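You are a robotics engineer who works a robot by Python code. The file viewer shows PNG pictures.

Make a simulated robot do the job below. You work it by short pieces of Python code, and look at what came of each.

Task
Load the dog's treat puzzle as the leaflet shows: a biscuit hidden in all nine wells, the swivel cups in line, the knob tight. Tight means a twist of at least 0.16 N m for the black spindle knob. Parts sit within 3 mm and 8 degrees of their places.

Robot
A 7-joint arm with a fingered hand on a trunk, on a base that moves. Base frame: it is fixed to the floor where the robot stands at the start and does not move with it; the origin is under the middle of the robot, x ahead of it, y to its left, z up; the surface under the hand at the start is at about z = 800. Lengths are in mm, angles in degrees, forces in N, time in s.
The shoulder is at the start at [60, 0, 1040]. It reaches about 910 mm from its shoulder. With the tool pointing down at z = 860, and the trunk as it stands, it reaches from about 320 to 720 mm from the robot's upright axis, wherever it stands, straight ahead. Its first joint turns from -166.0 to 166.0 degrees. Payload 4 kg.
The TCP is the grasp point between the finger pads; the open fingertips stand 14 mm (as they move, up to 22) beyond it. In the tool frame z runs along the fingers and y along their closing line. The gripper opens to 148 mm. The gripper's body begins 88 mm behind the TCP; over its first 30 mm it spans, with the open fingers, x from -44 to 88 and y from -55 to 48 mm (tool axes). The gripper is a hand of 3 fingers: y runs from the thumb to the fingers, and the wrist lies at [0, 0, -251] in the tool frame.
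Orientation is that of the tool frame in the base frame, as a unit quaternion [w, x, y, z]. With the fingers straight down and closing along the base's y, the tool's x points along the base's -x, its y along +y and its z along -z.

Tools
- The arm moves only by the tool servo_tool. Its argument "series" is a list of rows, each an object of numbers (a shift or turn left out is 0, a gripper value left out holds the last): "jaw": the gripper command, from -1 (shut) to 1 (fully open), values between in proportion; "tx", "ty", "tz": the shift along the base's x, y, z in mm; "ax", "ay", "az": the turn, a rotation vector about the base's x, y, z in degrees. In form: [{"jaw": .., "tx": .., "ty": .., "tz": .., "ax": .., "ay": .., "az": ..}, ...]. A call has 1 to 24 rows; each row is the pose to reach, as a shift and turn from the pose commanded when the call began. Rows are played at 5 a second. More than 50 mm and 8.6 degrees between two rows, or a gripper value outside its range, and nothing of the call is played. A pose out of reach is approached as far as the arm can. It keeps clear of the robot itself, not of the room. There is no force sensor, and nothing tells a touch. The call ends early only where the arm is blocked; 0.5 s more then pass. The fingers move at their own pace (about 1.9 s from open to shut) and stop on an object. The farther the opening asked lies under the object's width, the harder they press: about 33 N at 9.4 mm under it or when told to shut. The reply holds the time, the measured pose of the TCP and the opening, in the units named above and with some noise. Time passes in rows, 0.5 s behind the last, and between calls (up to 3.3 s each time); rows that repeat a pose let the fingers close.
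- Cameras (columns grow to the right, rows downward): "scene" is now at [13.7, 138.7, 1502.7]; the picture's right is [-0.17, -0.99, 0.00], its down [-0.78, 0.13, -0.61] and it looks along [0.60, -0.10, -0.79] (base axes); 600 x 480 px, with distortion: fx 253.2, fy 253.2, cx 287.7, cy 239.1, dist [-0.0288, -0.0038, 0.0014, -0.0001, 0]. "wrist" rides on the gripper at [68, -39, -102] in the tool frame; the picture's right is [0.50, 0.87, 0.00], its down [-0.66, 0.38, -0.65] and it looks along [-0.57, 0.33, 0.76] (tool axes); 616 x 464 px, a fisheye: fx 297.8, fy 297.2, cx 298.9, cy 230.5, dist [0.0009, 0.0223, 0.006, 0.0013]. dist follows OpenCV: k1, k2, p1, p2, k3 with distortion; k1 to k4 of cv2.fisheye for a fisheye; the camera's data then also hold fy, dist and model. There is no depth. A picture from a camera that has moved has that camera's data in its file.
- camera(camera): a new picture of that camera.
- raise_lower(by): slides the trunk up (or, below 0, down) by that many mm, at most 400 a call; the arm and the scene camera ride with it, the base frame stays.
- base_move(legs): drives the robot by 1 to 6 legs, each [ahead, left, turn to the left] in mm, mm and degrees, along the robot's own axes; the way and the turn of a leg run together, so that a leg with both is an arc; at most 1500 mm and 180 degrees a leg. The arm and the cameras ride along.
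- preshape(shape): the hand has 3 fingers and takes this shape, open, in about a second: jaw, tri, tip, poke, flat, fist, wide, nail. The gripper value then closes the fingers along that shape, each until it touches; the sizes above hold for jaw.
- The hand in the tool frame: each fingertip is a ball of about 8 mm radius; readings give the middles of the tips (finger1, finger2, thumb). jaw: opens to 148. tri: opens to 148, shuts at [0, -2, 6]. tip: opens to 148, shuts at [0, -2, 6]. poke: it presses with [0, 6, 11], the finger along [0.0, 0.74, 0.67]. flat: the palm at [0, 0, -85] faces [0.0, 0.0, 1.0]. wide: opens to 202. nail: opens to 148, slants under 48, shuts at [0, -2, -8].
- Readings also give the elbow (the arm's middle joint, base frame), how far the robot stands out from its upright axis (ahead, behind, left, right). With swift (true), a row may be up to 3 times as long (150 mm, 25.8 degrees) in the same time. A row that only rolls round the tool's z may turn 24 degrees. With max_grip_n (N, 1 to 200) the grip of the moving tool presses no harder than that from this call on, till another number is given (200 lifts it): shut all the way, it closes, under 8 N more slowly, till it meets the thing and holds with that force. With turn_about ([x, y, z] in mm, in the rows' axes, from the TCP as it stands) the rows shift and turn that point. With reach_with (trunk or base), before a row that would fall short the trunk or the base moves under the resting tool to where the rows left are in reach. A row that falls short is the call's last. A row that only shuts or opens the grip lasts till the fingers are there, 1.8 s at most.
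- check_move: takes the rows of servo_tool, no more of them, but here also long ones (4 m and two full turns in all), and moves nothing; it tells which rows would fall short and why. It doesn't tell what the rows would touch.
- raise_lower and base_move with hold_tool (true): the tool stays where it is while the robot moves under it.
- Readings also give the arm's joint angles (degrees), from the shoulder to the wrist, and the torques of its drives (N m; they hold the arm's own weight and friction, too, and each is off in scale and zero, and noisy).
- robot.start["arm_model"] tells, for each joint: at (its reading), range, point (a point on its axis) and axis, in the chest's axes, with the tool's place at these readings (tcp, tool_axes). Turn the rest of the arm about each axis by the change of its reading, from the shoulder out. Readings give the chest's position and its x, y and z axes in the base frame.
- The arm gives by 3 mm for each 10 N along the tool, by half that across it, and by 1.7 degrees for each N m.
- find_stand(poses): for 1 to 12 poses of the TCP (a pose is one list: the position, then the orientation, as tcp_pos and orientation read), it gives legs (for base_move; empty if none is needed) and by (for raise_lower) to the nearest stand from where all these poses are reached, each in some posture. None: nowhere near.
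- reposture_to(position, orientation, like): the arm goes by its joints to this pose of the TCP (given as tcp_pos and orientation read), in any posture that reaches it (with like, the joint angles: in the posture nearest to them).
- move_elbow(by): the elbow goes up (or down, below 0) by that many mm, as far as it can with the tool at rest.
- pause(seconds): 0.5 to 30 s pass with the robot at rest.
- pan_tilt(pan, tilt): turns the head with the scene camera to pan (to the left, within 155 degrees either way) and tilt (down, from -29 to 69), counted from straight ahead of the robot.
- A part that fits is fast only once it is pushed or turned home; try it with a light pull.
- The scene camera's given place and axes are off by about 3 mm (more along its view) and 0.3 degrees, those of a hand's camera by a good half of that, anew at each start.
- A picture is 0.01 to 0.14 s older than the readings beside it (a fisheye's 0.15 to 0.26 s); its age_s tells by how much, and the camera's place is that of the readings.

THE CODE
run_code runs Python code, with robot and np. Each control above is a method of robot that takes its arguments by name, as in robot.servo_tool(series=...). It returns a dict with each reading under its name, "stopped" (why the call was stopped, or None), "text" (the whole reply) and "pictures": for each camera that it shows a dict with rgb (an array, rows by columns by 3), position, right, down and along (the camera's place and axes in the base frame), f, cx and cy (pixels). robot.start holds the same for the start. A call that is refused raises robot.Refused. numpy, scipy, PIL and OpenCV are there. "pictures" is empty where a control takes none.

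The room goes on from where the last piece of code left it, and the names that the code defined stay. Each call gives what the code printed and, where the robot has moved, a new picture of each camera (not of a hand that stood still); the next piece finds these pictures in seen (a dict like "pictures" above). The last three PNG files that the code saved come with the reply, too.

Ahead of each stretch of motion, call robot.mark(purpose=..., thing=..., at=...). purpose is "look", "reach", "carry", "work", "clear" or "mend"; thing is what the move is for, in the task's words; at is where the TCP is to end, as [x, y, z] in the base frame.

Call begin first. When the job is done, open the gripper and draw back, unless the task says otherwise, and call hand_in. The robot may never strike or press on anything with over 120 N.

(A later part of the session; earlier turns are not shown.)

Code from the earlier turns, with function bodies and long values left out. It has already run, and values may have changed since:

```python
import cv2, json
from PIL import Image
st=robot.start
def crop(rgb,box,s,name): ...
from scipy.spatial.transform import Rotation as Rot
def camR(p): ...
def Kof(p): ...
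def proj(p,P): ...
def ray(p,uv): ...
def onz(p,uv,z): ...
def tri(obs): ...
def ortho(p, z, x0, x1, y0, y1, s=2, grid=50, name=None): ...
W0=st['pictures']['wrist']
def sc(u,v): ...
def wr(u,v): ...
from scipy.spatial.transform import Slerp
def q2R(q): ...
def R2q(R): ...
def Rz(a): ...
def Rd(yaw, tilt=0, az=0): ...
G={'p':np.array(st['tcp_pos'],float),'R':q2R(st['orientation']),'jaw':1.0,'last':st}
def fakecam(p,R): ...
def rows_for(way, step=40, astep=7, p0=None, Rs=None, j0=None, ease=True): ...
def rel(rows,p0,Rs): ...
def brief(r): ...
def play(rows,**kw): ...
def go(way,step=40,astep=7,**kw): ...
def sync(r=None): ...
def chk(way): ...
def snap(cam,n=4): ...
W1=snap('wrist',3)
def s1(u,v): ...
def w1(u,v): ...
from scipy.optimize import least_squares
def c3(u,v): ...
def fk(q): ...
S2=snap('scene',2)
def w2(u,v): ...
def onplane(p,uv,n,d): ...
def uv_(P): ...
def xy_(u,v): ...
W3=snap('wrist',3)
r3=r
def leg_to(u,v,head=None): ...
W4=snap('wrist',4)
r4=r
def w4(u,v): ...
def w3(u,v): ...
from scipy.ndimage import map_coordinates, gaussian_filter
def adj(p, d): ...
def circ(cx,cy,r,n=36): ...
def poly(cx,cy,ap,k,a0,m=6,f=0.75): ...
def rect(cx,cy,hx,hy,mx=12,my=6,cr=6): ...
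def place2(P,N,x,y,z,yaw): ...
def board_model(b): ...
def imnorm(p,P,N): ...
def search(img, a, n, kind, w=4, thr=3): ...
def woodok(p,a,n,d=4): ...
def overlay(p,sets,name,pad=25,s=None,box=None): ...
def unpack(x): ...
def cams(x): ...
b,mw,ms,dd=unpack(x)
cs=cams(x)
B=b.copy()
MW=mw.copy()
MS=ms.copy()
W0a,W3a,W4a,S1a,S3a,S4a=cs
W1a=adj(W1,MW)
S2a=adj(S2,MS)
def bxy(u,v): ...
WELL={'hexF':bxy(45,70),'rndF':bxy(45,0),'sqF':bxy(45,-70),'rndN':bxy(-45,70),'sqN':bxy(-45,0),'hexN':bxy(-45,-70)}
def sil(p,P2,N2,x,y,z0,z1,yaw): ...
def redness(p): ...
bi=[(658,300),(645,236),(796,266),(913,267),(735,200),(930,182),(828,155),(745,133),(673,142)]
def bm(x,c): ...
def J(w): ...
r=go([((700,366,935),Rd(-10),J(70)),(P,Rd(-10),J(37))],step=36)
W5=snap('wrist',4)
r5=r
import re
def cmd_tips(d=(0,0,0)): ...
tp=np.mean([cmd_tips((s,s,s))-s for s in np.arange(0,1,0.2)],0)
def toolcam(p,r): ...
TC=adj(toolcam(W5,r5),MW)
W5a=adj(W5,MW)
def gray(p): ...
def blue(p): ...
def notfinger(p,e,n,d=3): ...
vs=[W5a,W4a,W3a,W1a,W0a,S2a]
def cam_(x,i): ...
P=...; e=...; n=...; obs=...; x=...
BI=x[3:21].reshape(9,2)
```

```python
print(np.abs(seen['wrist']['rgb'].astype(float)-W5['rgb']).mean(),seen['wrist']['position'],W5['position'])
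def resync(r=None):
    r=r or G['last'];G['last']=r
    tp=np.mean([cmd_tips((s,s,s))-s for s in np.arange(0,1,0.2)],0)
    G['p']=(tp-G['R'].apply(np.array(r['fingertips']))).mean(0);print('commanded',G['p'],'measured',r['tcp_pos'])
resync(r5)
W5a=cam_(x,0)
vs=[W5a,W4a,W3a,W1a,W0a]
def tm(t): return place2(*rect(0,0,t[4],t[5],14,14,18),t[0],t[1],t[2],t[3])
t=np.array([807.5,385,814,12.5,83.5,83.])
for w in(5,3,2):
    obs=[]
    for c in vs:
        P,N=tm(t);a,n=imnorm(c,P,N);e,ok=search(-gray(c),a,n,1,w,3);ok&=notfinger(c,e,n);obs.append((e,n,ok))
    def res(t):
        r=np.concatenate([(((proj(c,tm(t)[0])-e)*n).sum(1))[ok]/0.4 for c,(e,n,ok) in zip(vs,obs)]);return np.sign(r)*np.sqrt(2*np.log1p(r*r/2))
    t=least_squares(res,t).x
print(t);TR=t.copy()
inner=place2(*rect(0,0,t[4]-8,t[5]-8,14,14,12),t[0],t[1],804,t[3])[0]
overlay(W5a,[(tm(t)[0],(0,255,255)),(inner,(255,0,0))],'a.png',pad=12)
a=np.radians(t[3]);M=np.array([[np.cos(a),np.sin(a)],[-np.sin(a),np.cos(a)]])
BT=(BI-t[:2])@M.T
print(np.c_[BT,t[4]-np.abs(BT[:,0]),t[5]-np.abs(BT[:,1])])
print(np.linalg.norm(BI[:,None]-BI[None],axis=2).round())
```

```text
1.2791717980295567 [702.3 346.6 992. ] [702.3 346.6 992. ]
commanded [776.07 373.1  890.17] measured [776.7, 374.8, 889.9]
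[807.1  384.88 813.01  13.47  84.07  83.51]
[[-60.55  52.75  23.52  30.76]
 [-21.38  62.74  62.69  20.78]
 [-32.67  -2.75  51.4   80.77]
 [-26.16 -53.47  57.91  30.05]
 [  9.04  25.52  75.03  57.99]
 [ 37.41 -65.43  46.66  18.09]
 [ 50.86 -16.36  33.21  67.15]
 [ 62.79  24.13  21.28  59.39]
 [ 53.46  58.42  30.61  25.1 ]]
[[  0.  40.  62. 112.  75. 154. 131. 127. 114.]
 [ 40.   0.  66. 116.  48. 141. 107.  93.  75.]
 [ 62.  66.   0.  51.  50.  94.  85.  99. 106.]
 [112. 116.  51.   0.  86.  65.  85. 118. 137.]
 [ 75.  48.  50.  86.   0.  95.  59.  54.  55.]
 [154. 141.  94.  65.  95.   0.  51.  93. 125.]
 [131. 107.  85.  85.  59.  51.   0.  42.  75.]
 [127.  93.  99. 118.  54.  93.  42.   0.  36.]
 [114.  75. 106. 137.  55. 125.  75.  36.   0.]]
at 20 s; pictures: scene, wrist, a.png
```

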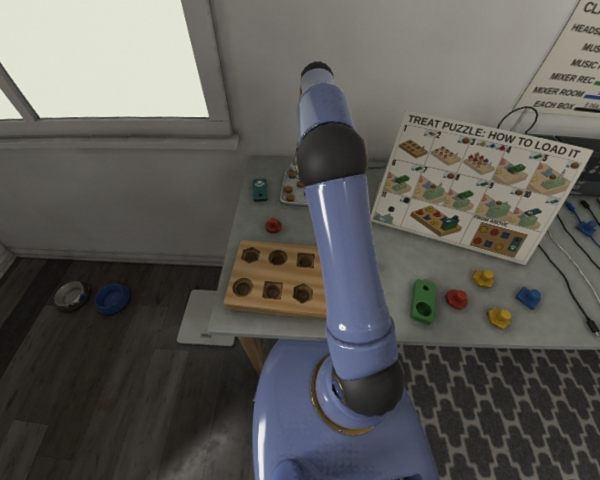

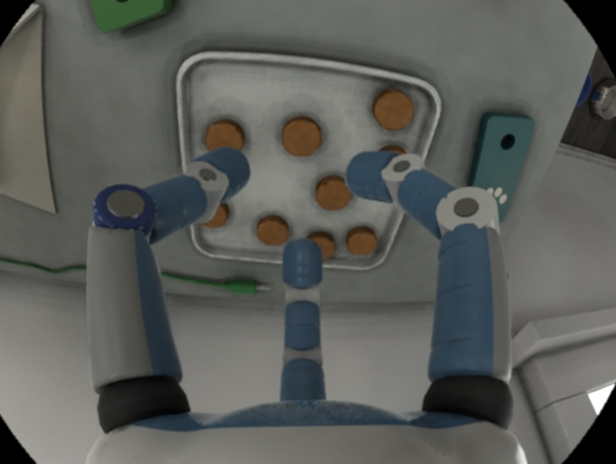

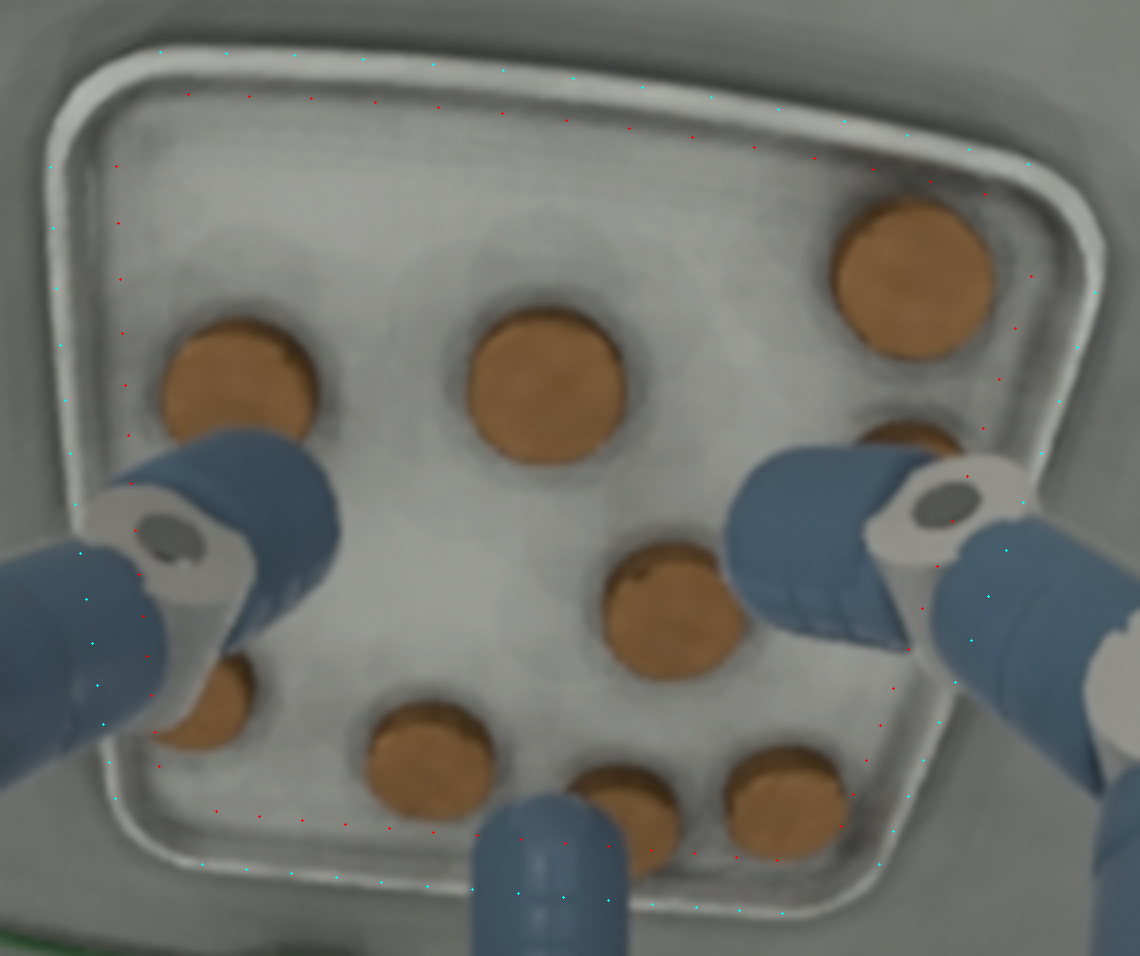

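```python
G['R']=Rd(-10)
r=go([([*BI[2],835],Rd(-10),J(37),28),([*BI[2],822],None,None,13),([*BI[2],817.5],None,None,5)])
print(r['fingertips'])
W6=snap('wrist',3);r6=r
def ballpts(tips,c):
    o=[]
    for t in np.array(tips):
        d=t-c['position'];d/=np.linalg.norm(d);a=np.cross(d,[0,0,1.]);a/=np.linalg.norm(a);b_=np.cross(d,a);th=np.linspace(0,6.283,40)[:,None];o.append(t+8*(a*np.cos(th)+b_*np.sin(th)))
    return np.vstack(o)
c=adj(W6,MW)
overlay(c,[(sil(c,*circ(0,0,13,30),*BI[2],806,813.7,0)[0],(0,255,255)),(np.array(r['tcp_pos'])+q2R(r['orientation']).apply(ballpts(r['fingertips'],TC)),(255,255,0))],'a.png',pad=50)
```

```text
t 20.6 tcp [776.3, 375.3, 819.0] err [0.3 0.7 1.5] rot err [ 0.2 -0.2 -0.1] w 36.0 stopped None 
   q [-12.8, 40.0, -26.1, 74.0, 17.5, 69.7, -64.2] tq [-0.03, -15.35, -1.92, -2.84, -0.02, 0.07, -0.02]
[[23.3, 12.9, 6.1], [-23.1, 13.5, 5.7], [-0.4, -25.6, 6.0]]
at 21 s; pictures: scene, wrist, a.png
```

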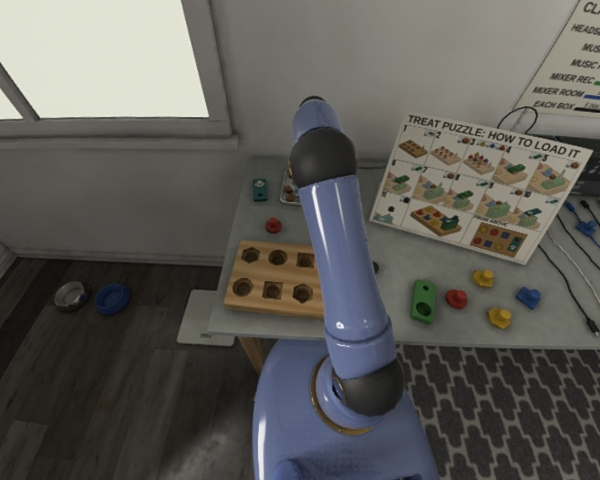

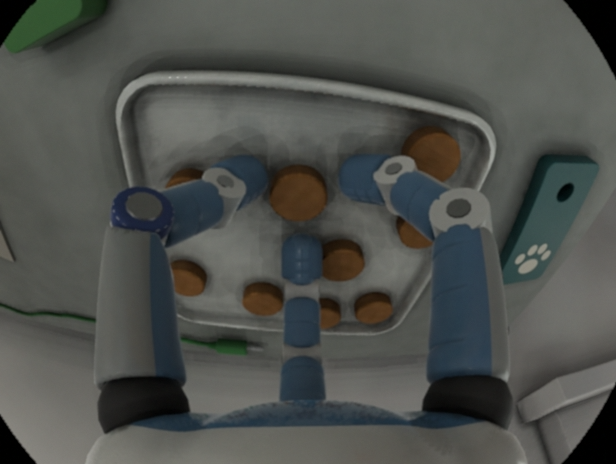

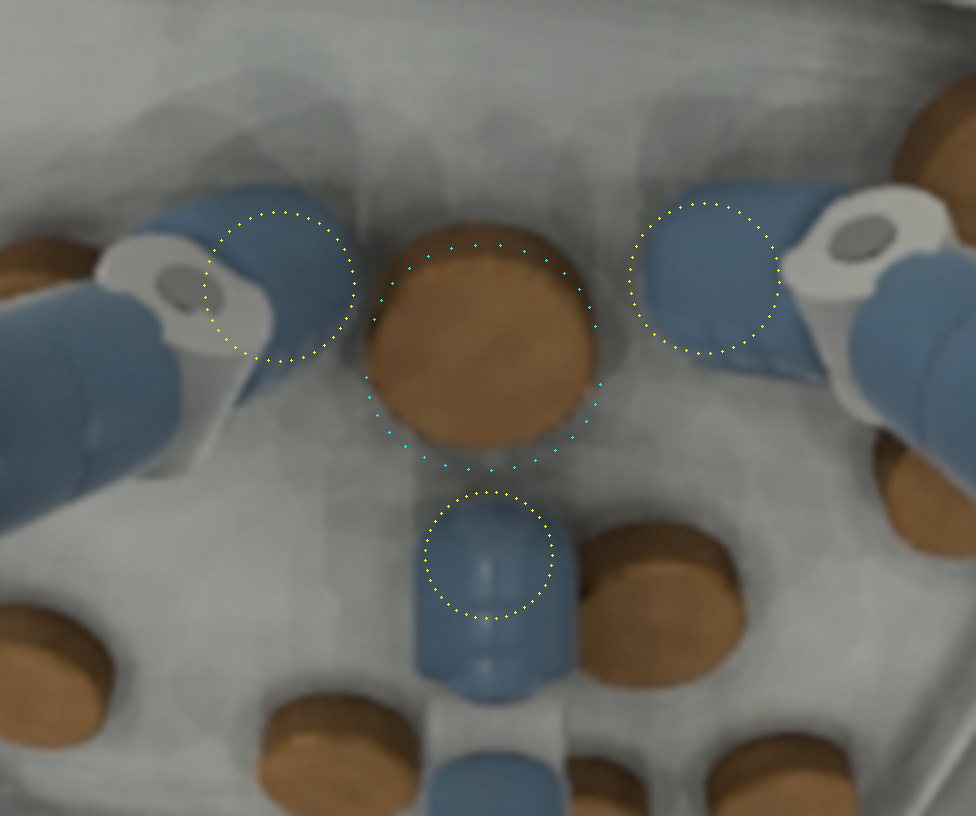

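```python
vs=[adj(W5,MW),adj(W6,MW),W1a,W4a,W3a,W0a,S2a,S4a]
x=np.r_[12.9,803,811,BI.ravel(),TR,np.zeros(18)]
def cam_(x,i):
    if i>2: return vs[i]
    d=x[27+6*i:33+6*i];c=adj(vs[i],np.r_[0,0,0,d[3:]]);c['position']=c['position']+d[:3];return c
for w in(5,3,2,1.5):
    obs=[];ob2=[]
    for i in range(len(vs)):
        c=cam_(x,i);P,N=bm(x,c);a,n=imnorm(c,P,N);e,ok=search(blue(c),a,n,0,min(w,2 if i>2 else 9),5);ok&=notfinger(c,e,n);obs.append((e,n,ok))
        P,N=tm(x[21:27]);a,n=imnorm(c,P,N);e,ok=search(-cv2.GaussianBlur(gray(c),(0,0),1.6 if i<2 else .3),a,n,1,min(w+1,2 if i>2 else 9),1.5);ok&=notfinger(c,e,n);ob2.append((e,n,ok))
    def res(x):
        r=np.concatenate([(((proj(cam_(x,i),bm(x,vs[i])[0])-e)*n).sum(1))[ok]/0.4 for i,(e,n,ok) in enumerate(obs)]+[(((proj(cam_(x,i),tm(x[21:27])[0])-e)*n).sum(1))[ok]/0.7 for i,(e,n,ok) in enumerate(ob2)]);return np.r_[np.sign(r)*np.sqrt(2*np.log1p(r*r/2)),x[27:]/np.tile([4,4,4,.1,.1,.1],3)]
    x=least_squares(res,x).x
print(x[:3],x[21:27]);print(x[27:].reshape(3,6));print(x[3:21].reshape(9,2))
overlay(cam_(x,1),[(bm(x,vs[1])[0],(0,255,255)),(tm(x[21:27])[0],(255,0,0))],'a.png')
```

```text
[ 12.82 806.9  814.91] [806.44 384.75 813.75  13.35  83.33  83.06]
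[[ 0.18  0.91  0.69  0.06 -0.05 -0.01]
 [ 1.3   1.01  1.95  0.01 -0.04  0.03]
 [-0.54  0.71  1.85 -0.01 -0.04 -0.02]]
[[734.9  421.71]
 [770.68 440.57]
 [774.99 374.45]
 [792.98 326.79]
 [808.82 411.52]
 [857.17 329.89]
 [858.96 380.58]
 [861.24 422.62]
 [844.12 453.59]]
at 21 s; pictures: a.png
```

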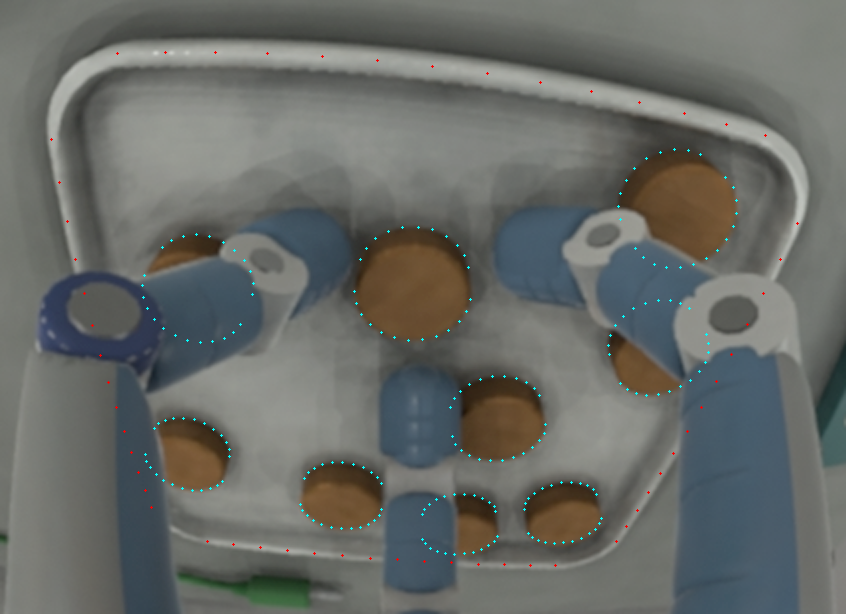

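```python
xb=x.copy();BI=x[3:21].reshape(9,2)+[0.4,0];TR=x[21:27].copy()
r=go([(None,None,-1)],max_grip_n=6);print(r['fingertips'])
W7=snap('wrist',2);r7=r
robot.mark(purpose='carry',thing='biscuit',at=[*WELL['hexF'],851])
p=G['p'].copy()
r=go([(p+[0,0,16],None,None,8),(p+[0,0,36],None,None,20)]);print(r['fingertips'])
W8=snap('wrist',2);r8=r
Image.fromarray(np.hstack([cv2.resize(w['rgb'][120:320,190:410],None,fx=3,fy=3,interpolation=cv2.INTER_CUBIC) for w in(W7,W8)])).save('a.png')
```

```text
t 21.4 tcp [776.4, 374.8, 819.0] err [0.4 0.2 1.5] rot err [ 0.1 -0.2 -0.1] w 22.9 stopped None 
   q [-12.8, 40.0, -26.2, 74.0, 17.4, 69.7, -64.1] tq [-0.69, -15.41, -1.68, -3.26, 0.22, -0.03, 0.01]
[[18.3, 9.7, 6.5], [-17.1, 9.6, 6.5], [0.3, -19.2, 6.6]]
t 22.4 tcp [775.9, 374.9, 853.2] err [-0.1  0.3 -0.3] rot err [ 0.1 -0.1 -0.1] w 21.2 stopped None 
   q [-12.4, 38.4, -26.3, 70.3, 16.4, 74.7, -63.3] tq [0.23, -18.14, -2.23, -4.58, 0.1, 0.16, -0.06]
[[16.8, 10.1, 6.2], [-14.6, 8.8, 5.3], [0.2, -17.2, 4.2]]
at 22 s; pictures: scene, wrist, a.png
```

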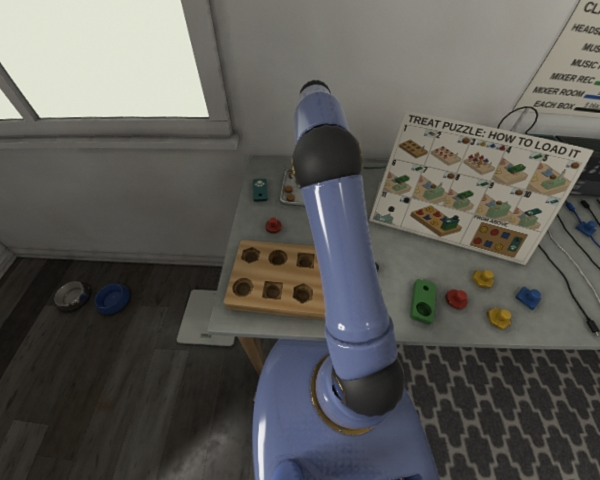

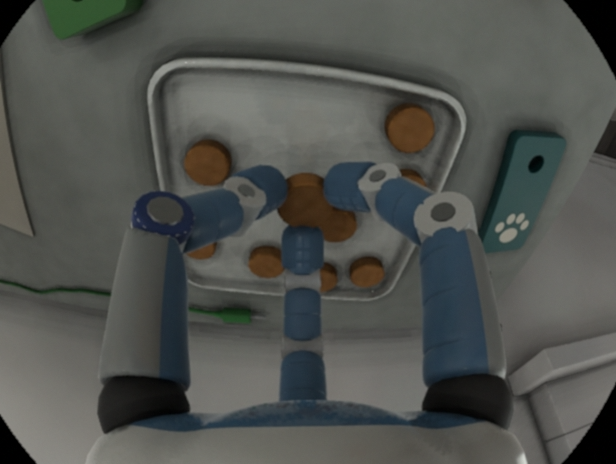

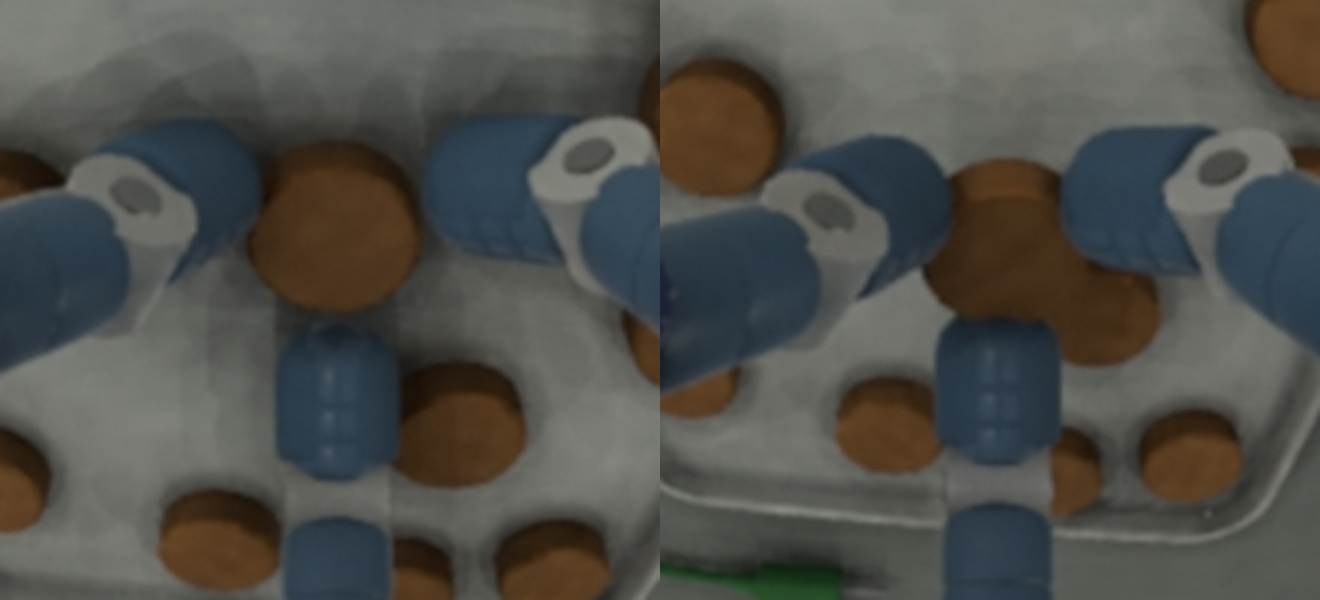

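```python
def tcam(p):
    c=dict(TC);c['rgb']=p['rgb'];return c
def disc(c,r,h,x,y,z,rx=0,ry=0,n=40):
    # tool frame; z = centre of the top face, body toward +z
    P2,N2=circ(0,0,r,n);M=Rot.from_rotvec(np.radians([rx,ry,0]));T=M.apply(np.c_[P2,np.zeros(n)])+[x,y,z];N=M.apply(np.c_[N2,np.zeros(n)])
    f=((c['position']-T)*N).sum(1)>0;return T,T[f]+M.apply([0,0,h]),N,f
ims=[]
for w,a in((W7,(0,0,6,0,0)),(W8,(0,0,4,0,0))):
    c=tcam(w);T,Bt,N,f=disc(c,12.8,8,*a)
    ims.append(overlay(c,[(T,(0,255,255)),(Bt,(255,0,0))],None,box=(255,150,355,250),s=7))
Image.fromarray(np.hstack(ims)).save('a.png')
ims=[]
for c in(W3a,W4a):
    q=WELL['rndF'];ims.append(cv2.resize(overlay(c,[(place2(*circ(0,0,23.8),*q,B[2],0)[0],(0,255,255)),(place2(*circ(0,0,17),*q,B[2]-8,0)[0],(255,0,0)),(place2(*circ(0,0,17),*q,B[2]-24,0)[0],(0,255,0))],None,pad=8),(650,600)))
Image.fromarray(np.hstack(ims)).save('b.png')
```

```text
at 22 s; pictures: a.png, b.png
```

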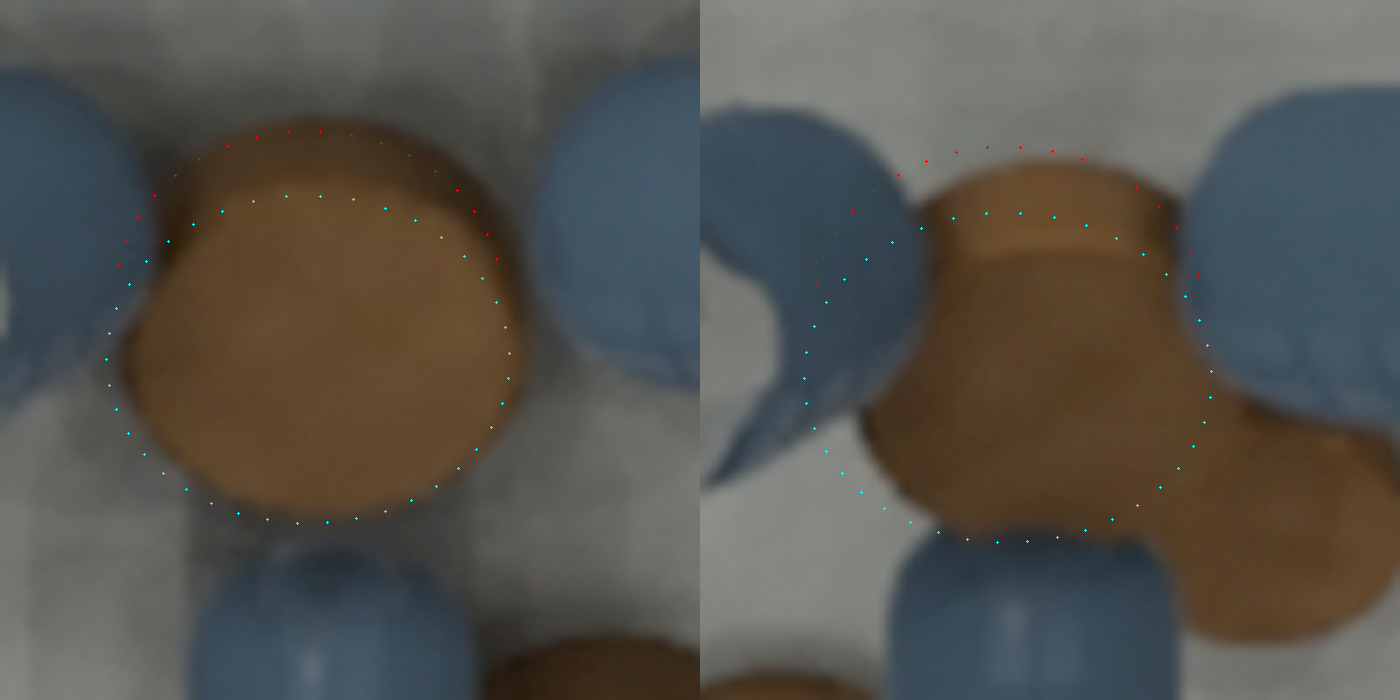

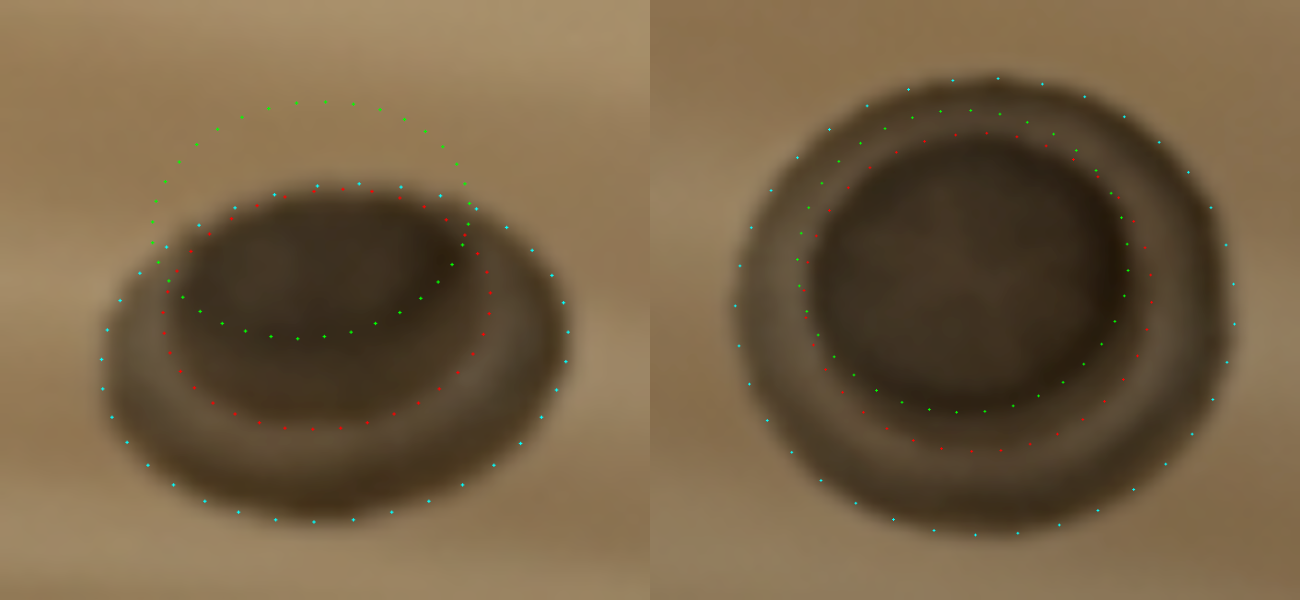

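```python
def smooth(pts,Rs,js,vmax=42,v0=12,v1=5,acc=14,rad=25,astep=7.5):
    # flowing path through pts (corners rounded), with soft start and end; returns rows
    pts=[np.array(p,float) for p in pts];dense=[pts[0]];idx=[0.]
    for i in range(1,len(pts)):
        a,b_=pts[i-1],pts[i]
        if i<len(pts)-1:
            c=pts[i+1];r1=min(rad,np.linalg.norm(b_-a)/2);r2=min(rad,np.linalg.norm(c-b_)/2)
            A=b_+(a-b_)/(np.linalg.norm(a-b_)+1e-9)*r1;C=b_+(c-b_)/(np.linalg.norm(c-b_)+1e-9)*r2
            f1=r1/(np.linalg.norm(b_-a)+1e-9);f2=r2/(np.linalg.norm(c-b_)+1e-9)
            for t in np.linspace(0,1,9):
                dense.append((1-t)**2*A+2*t*(1-t)*b_+t*t*C);idx.append((1-t)**2*(i-f1)+2*t*(1-t)*i+t*t*(i+f2))
        else: dense.append(b_);idx.append(float(i))
    dense=np.array(dense);idx=np.array(idx)+np.arange(len(idx))*1e-9;idx[-1]=len(pts)-1
    sl=Slerp(np.arange(len(pts)),Rot.concatenate(Rs));RR=sl(np.clip(idx,0,len(pts)-1))
    ds=np.maximum(np.linalg.norm(np.diff(dense,axis=0),axis=1),np.degrees((RR[1:]*RR[:-1].inv()).magnitude())*vmax/astep)+1e-9
    s=np.r_[0,np.cumsum(ds)];L=s[-1]
    n=1
    while True:
        k=np.arange(n);v=np.minimum(np.minimum(v0+acc*k,v1+acc*(n-1-k)),vmax)
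        if v.sum()>=L:break
        n+=1
    ss=np.cumsum(v)*L/v.sum();out=[]
    for q in ss:
        ii=min(np.interp(q,s,idx),len(pts)-1)
        out.append((np.array([np.interp(q,s,dense[:,k]) for k in range(3)]),sl([ii])[0],float(np.interp(ii,np.arange(len(pts)),js))))
    return out
def path(way,**k):
    pts=[G['p']];Rs=[G['R']];js=[G['jaw']]
    for w in way:
        pts.append(np.array(w[0],float));Rs.append(w[1] if len(w)>1 and w[1] is not None else Rs[-1]);js.append(w[2] if len(w)>2 and w[2] is not None else js[-1])
    return smooth(pts,Rs,js,**k)
def fly(way,kw={},**k): return play(path(way,**k),**kw)
def bfit(p,w=(6,3,1.5),mask=None,show=None,prior=(2,2,2,.15,.15,.15)):
    # camera pose refined on the board's wells and outline
    c0=adj(p,MW if p['model']=='fisheye' else MS);P,N,kind=board_model(B);d=np.zeros(6)
    if mask is not None: P,N,kind=P[mask],N[mask],kind[mask]
    for ww in w:
        c=adj(c0,d);a,n=imnorm(c,P,N);e,ok=search(c['rgb'][...,0].astype(float),a,n,kind,ww,4);ok&=woodok(c,e,n,3)&notfinger(c,e,n)
        def res(d):
            r=(((proj(adj(c0,d),P)-e)*n).sum(1))[ok]/0.5;return np.r_[np.sign(r)*np.sqrt(2*np.log1p(r*r/2)),d/np.array(prior)]
        d=least_squares(res,d).x
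    c=adj(c0,d);rr=(((proj(c,P)-e)*n).sum(1))[ok]
    print('board fit n',ok.sum(),'med',np.median(np.abs(rr)).round(2),'shift',(c['position']-c0['position']).round(2),'turn',(camR(c0)@d[3:]).round(2))
    return c
R=Rd(-10);q=np.r_[WELL['hexF'],0]-R.apply([0.9,1.6,0])
r=fly([([740,380,878],),([q[0]+15,q[1]-3,878],),([q[0],q[1],862],),([q[0],q[1],852],)],rad=15)
W9=snap('wrist',2);c=bfit(W9)
overlay(c,[(board_model(B)[0],(0,255,255)),(place2(*circ(0,0,17),*WELL['hexF'],B[2]-8,0)[0],(255,0,0))],'a.png',box=(200,90,410,280),s=5)
```

```text
t 24.9 tcp [478.8, 436.5, 851.9] err [-0.3  1.  -0.1] rot err [-0.2  0.  -0.2] w 21.2 stopped None 
   q [-46.9, 6.0, -19.9, 116.2, 2.3, 58.3, -24.3] tq [0.22, -9.79, -0.76, -4.26, 0.12, 0.12, -0.05]
board fit n 101 med 0.34 shift [-3.02 -0.75  4.46] turn [0.11 0.01 0.16]
at 25 s; pictures: scene, wrist, a.png
```

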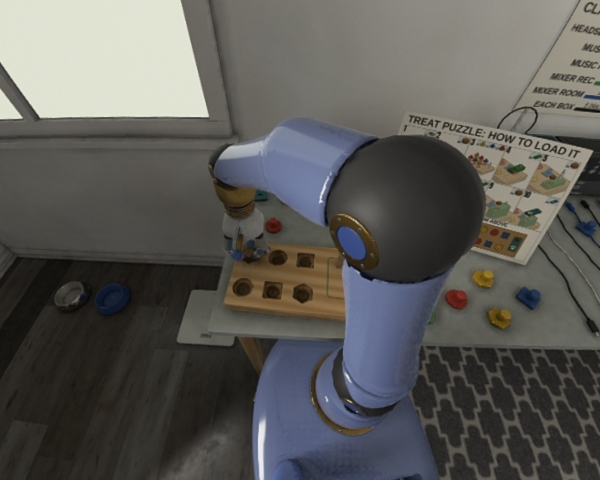

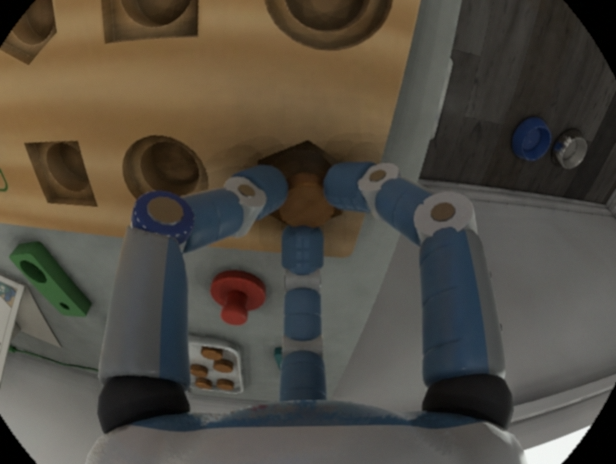

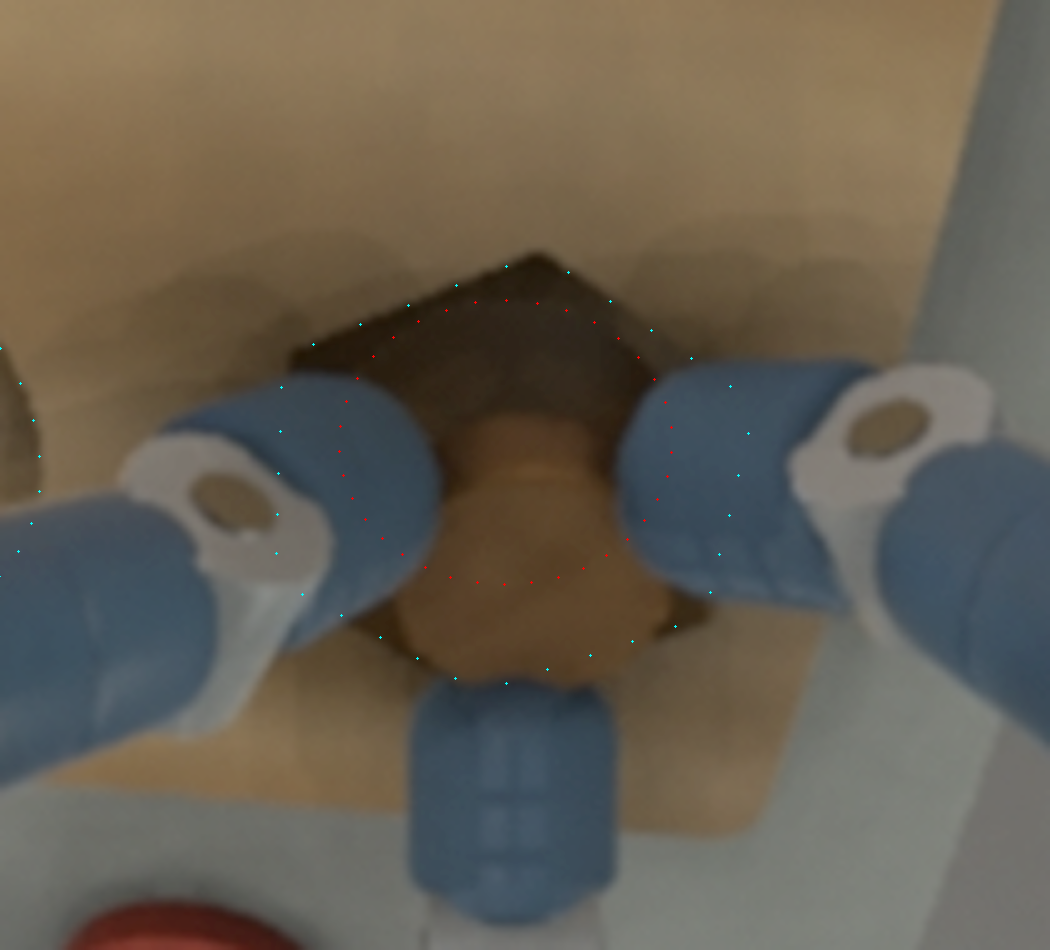

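```python
c=bfit(W9,w=(10,6,3,1.5),prior=(6,6,6,.5,.5,.5))
Image.fromarray(overlay(c,[(board_model(B)[0],(0,255,255))],None,box=(0,0,460,280),s=3)).save('a.png')
c=tcam(W3);print(TC['position'])
Image.fromarray(overlay(c,[(ballpts(r3['fingertips'],TC),(255,255,0))],None,box=(70,80,540,350),s=3)).save('b.png')
print(W9['age_s'],W9['position'],r['tcp_pos'],fk(r['joint angles'])[0])
```

```text
board fit n 100 med 0.28 shift [-3.09 -1.03  4.75] turn [0.25 0.01 0.18]
[  66.56  -38.6  -101.88]
0.195 [406.6 409.9 954. ] [478.8, 436.5, 851.9] [380.11 171.05 -64.55]
at 25 s; pictures: a.png, b.png
```

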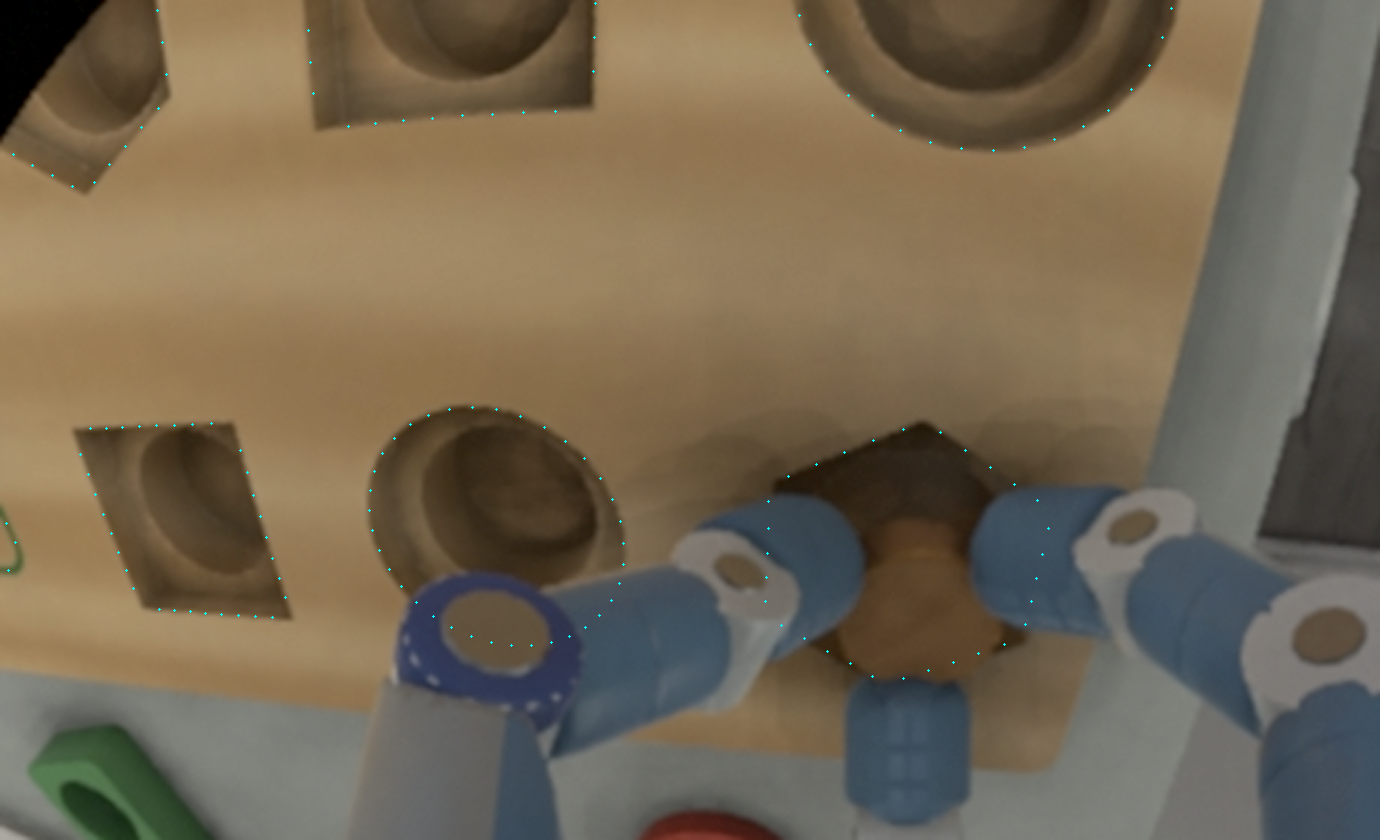

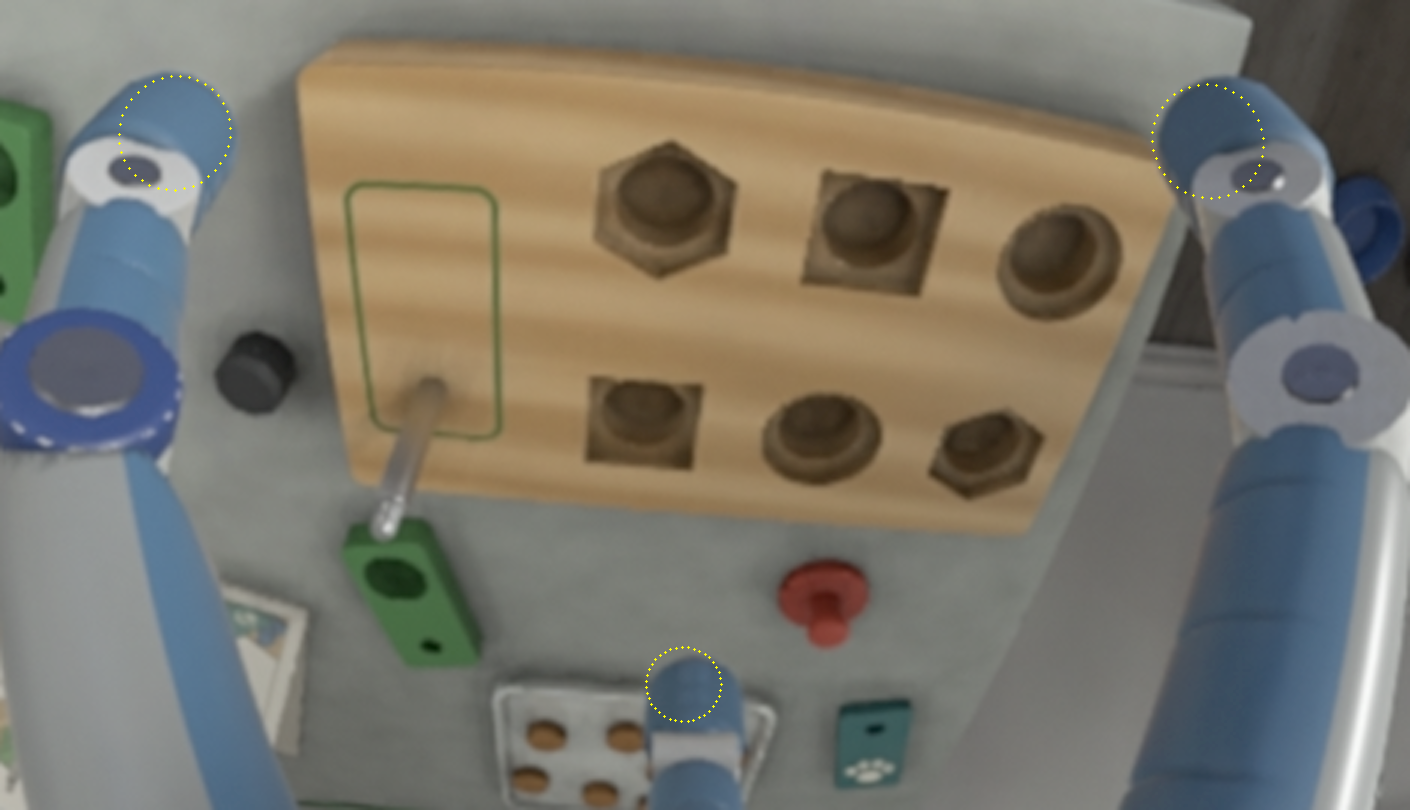

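```python
r=go([(G['p']+[2,0.5,-1.5],)])
W10=snap('wrist',3);r10=r;c=bfit(W10,w=(10,6,3,1.5),prior=(6,6,6,.5,.5,.5))
S10=snap('scene',3);cs_=bfit(S10)
crop(S10['rgb'],(210,200,330,310),9,'a.png')
```

```text
t 25.6 tcp [481.0, 437.6, 850.8] err [-0.1  1.6  0.3] rot err [-0.1  0.  -0.2] w 21.3 stopped None 
   q [-46.6, 6.6, -20.0, 115.9, 2.6, 58.0, -24.8] tq [0.06, -9.65, -0.81, -4.14, 0.13, 0.03, -0.05]
board fit n 100 med 0.3 shift [-0.26 -0.43  1.74] turn [0.24 0.22 0.19]
board fit n 207 med 0.12 shift [ 0.52  0.23 -0.77] turn [-0.   -0.01  0.02]
at 26 s; pictures: scene, wrist, a.png
```

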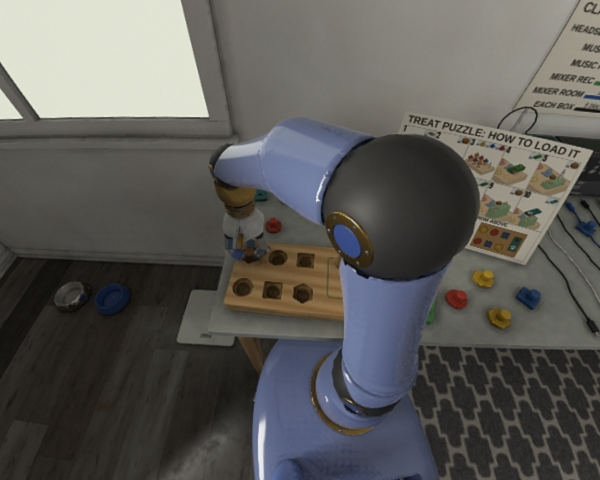

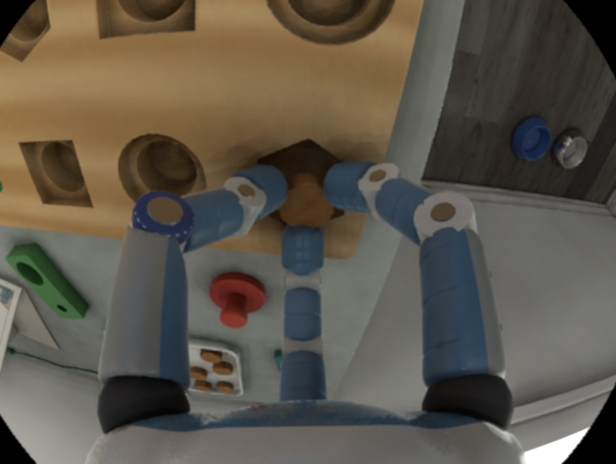

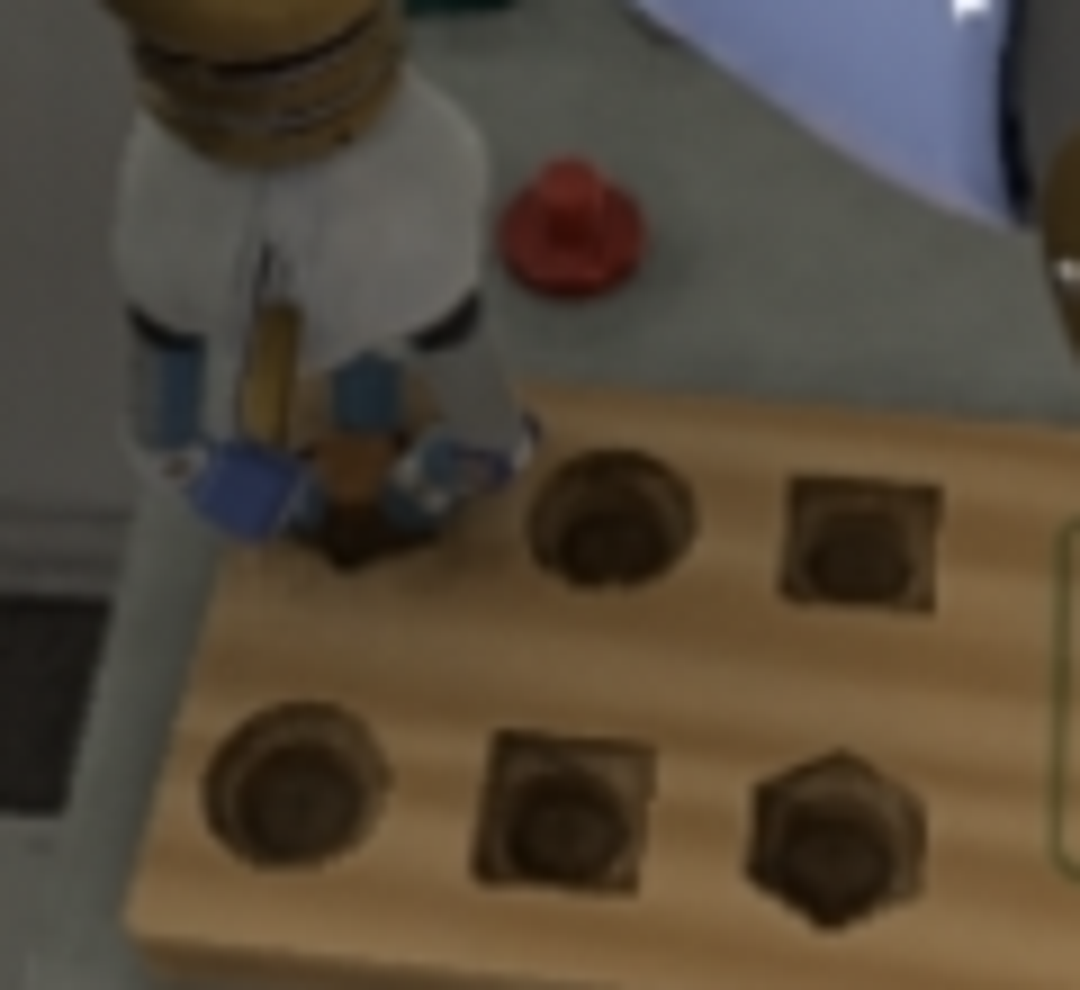

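```python
def shoulder():
    r=G['last'];return np.array(r['chest position'])+np.array(r['chest axes']).T@np.array([60,0,-5.6])
def leanR(p,yaw,D=657):
    s=shoulder();p=np.array(p,float);az=np.degrees(np.arctan2(p[1]-s[1],p[0]-s[0]))
    for t in np.arange(0,30,0.1):
        R=Rd(yaw,t,az)
        if np.linalg.norm(p+R.apply([0,0,-251])-s)<=D:break
    return R
def tiltof(R): return np.degrees(np.arccos(-R.apply([0,0,1])[2]))
ta=np.radians(TR[3]);TM=np.array([[np.cos(ta),np.sin(ta)],[-np.sin(ta),np.cos(ta)]])
def bclear(i,left,yaw,c,w):
    a=np.radians(yaw+30+120*np.arange(3));d=np.c_[np.cos(a),np.sin(a)];rt=w/2+10
    T=c+d*rt;T2=c+d*(rt+3.3);A=np.vstack([T,T2])
    own=np.linalg.norm(T-BI[i],axis=1).min()-8-12.8
    wall=(80-np.abs((A-TR[:2]-[.4,0])@TM.T)).min()-8.5
    nb=min([np.linalg.norm(A-BI[j],axis=1).min()-8.5-12.8 for j in left if j!=i]+[50])
    return own,wall,nb
def bplan(i,left,y0=-15):
    best=None
    for w in(27,30,33,36):
      for yaw in np.arange(y0-60,y0+60,3):
        for dx in np.arange(-8,8.1,1):
          for dy in np.arange(-8,8.1,1):
            if dx*dx+dy*dy>64:continue
            cl=bclear(i,left,yaw,BI[i]+[dx,dy],w);s=min(min(cl),3.5)-0.28*np.hypot(dx,dy)-0.004*abs(yaw-y0)+0.02*min(min(cl),6)
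            if best is None or s>best[0]:best=(s,yaw,dx,dy,w,np.round(cl,1))
    return best
left=[0,1,3,4,5,6,7,8];PL={}
for i in(6,5,7,8,1,4,3,0):
    PL[i]=bplan(i,left);left.remove(i);R=leanR([*BI[i],819],PL[i][1],659);print(i,PL[i],tiltof(R))
i=7;chk([([*BI[i],850],leanR([*BI[i],850],PL[i][1])),([*BI[i],819],leanR([*BI[i],819],PL[i][1],659)),([*BI[i],819],leanR([*BI[i],819],PL[i][1],662))])
```

```text
6 (np.float64(1.6874689584320566), np.int64(27), np.float64(0.0), np.float64(0.0), 27, array([2.7, 2. , 1.8])) 0.0
5 (np.float64(-2.548176641224662), np.int64(-45), np.float64(-2.0), np.float64(7.0), 27, array([-0.1, -0.4, 22.8])) 0.0
7 (np.float64(-1.546609189977468), np.int64(42), np.float64(-5.0), np.float64(-1.0), 27, array([0.6, 0.6, 0.1])) 1.9999999999999472
8 (np.float64(-1.6389924840620878), np.int64(18), np.float64(-2.0), np.float64(-2.0), 27, array([-0.1, -0.7, 22.8])) 1.9999999999999472
code28:10: RuntimeWarning: invalid value encountered in arccos
  def tiltof(R): return np.degrees(np.arccos(-R.apply([0,0,1])[2]))
1 (np.float64(-1.0043210805139133), np.int64(12), np.float64(1.0), np.float64(-7.0), 30, array([1.1, 1.2, 1.5])) nan
4 (np.float64(3.62), np.int64(-15), np.float64(0.0), np.float64(0.0), 36, array([ 7.2, 19.4, 31.9])) 0.0
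3 (np.float64(3.436867563381059), np.int64(-48), np.float64(0.0), np.float64(0.0), 30, array([ 4.2,  3.5, 50. ])) nan
0 (np.float64(-2.2103080527235837), np.int64(-15), np.float64(3.0), np.float64(-2.0), 27, array([-0.8, -1.2, 50. ])) 0.0
every row is in reach
fingertips at the last pose, as now bent (base frame): [[843.0, 420.0, 814.0], [867.0, 440.0, 814.0], [873.0, 411.0, 814.0]]
at 26 s; pictures: scene, wrist
```

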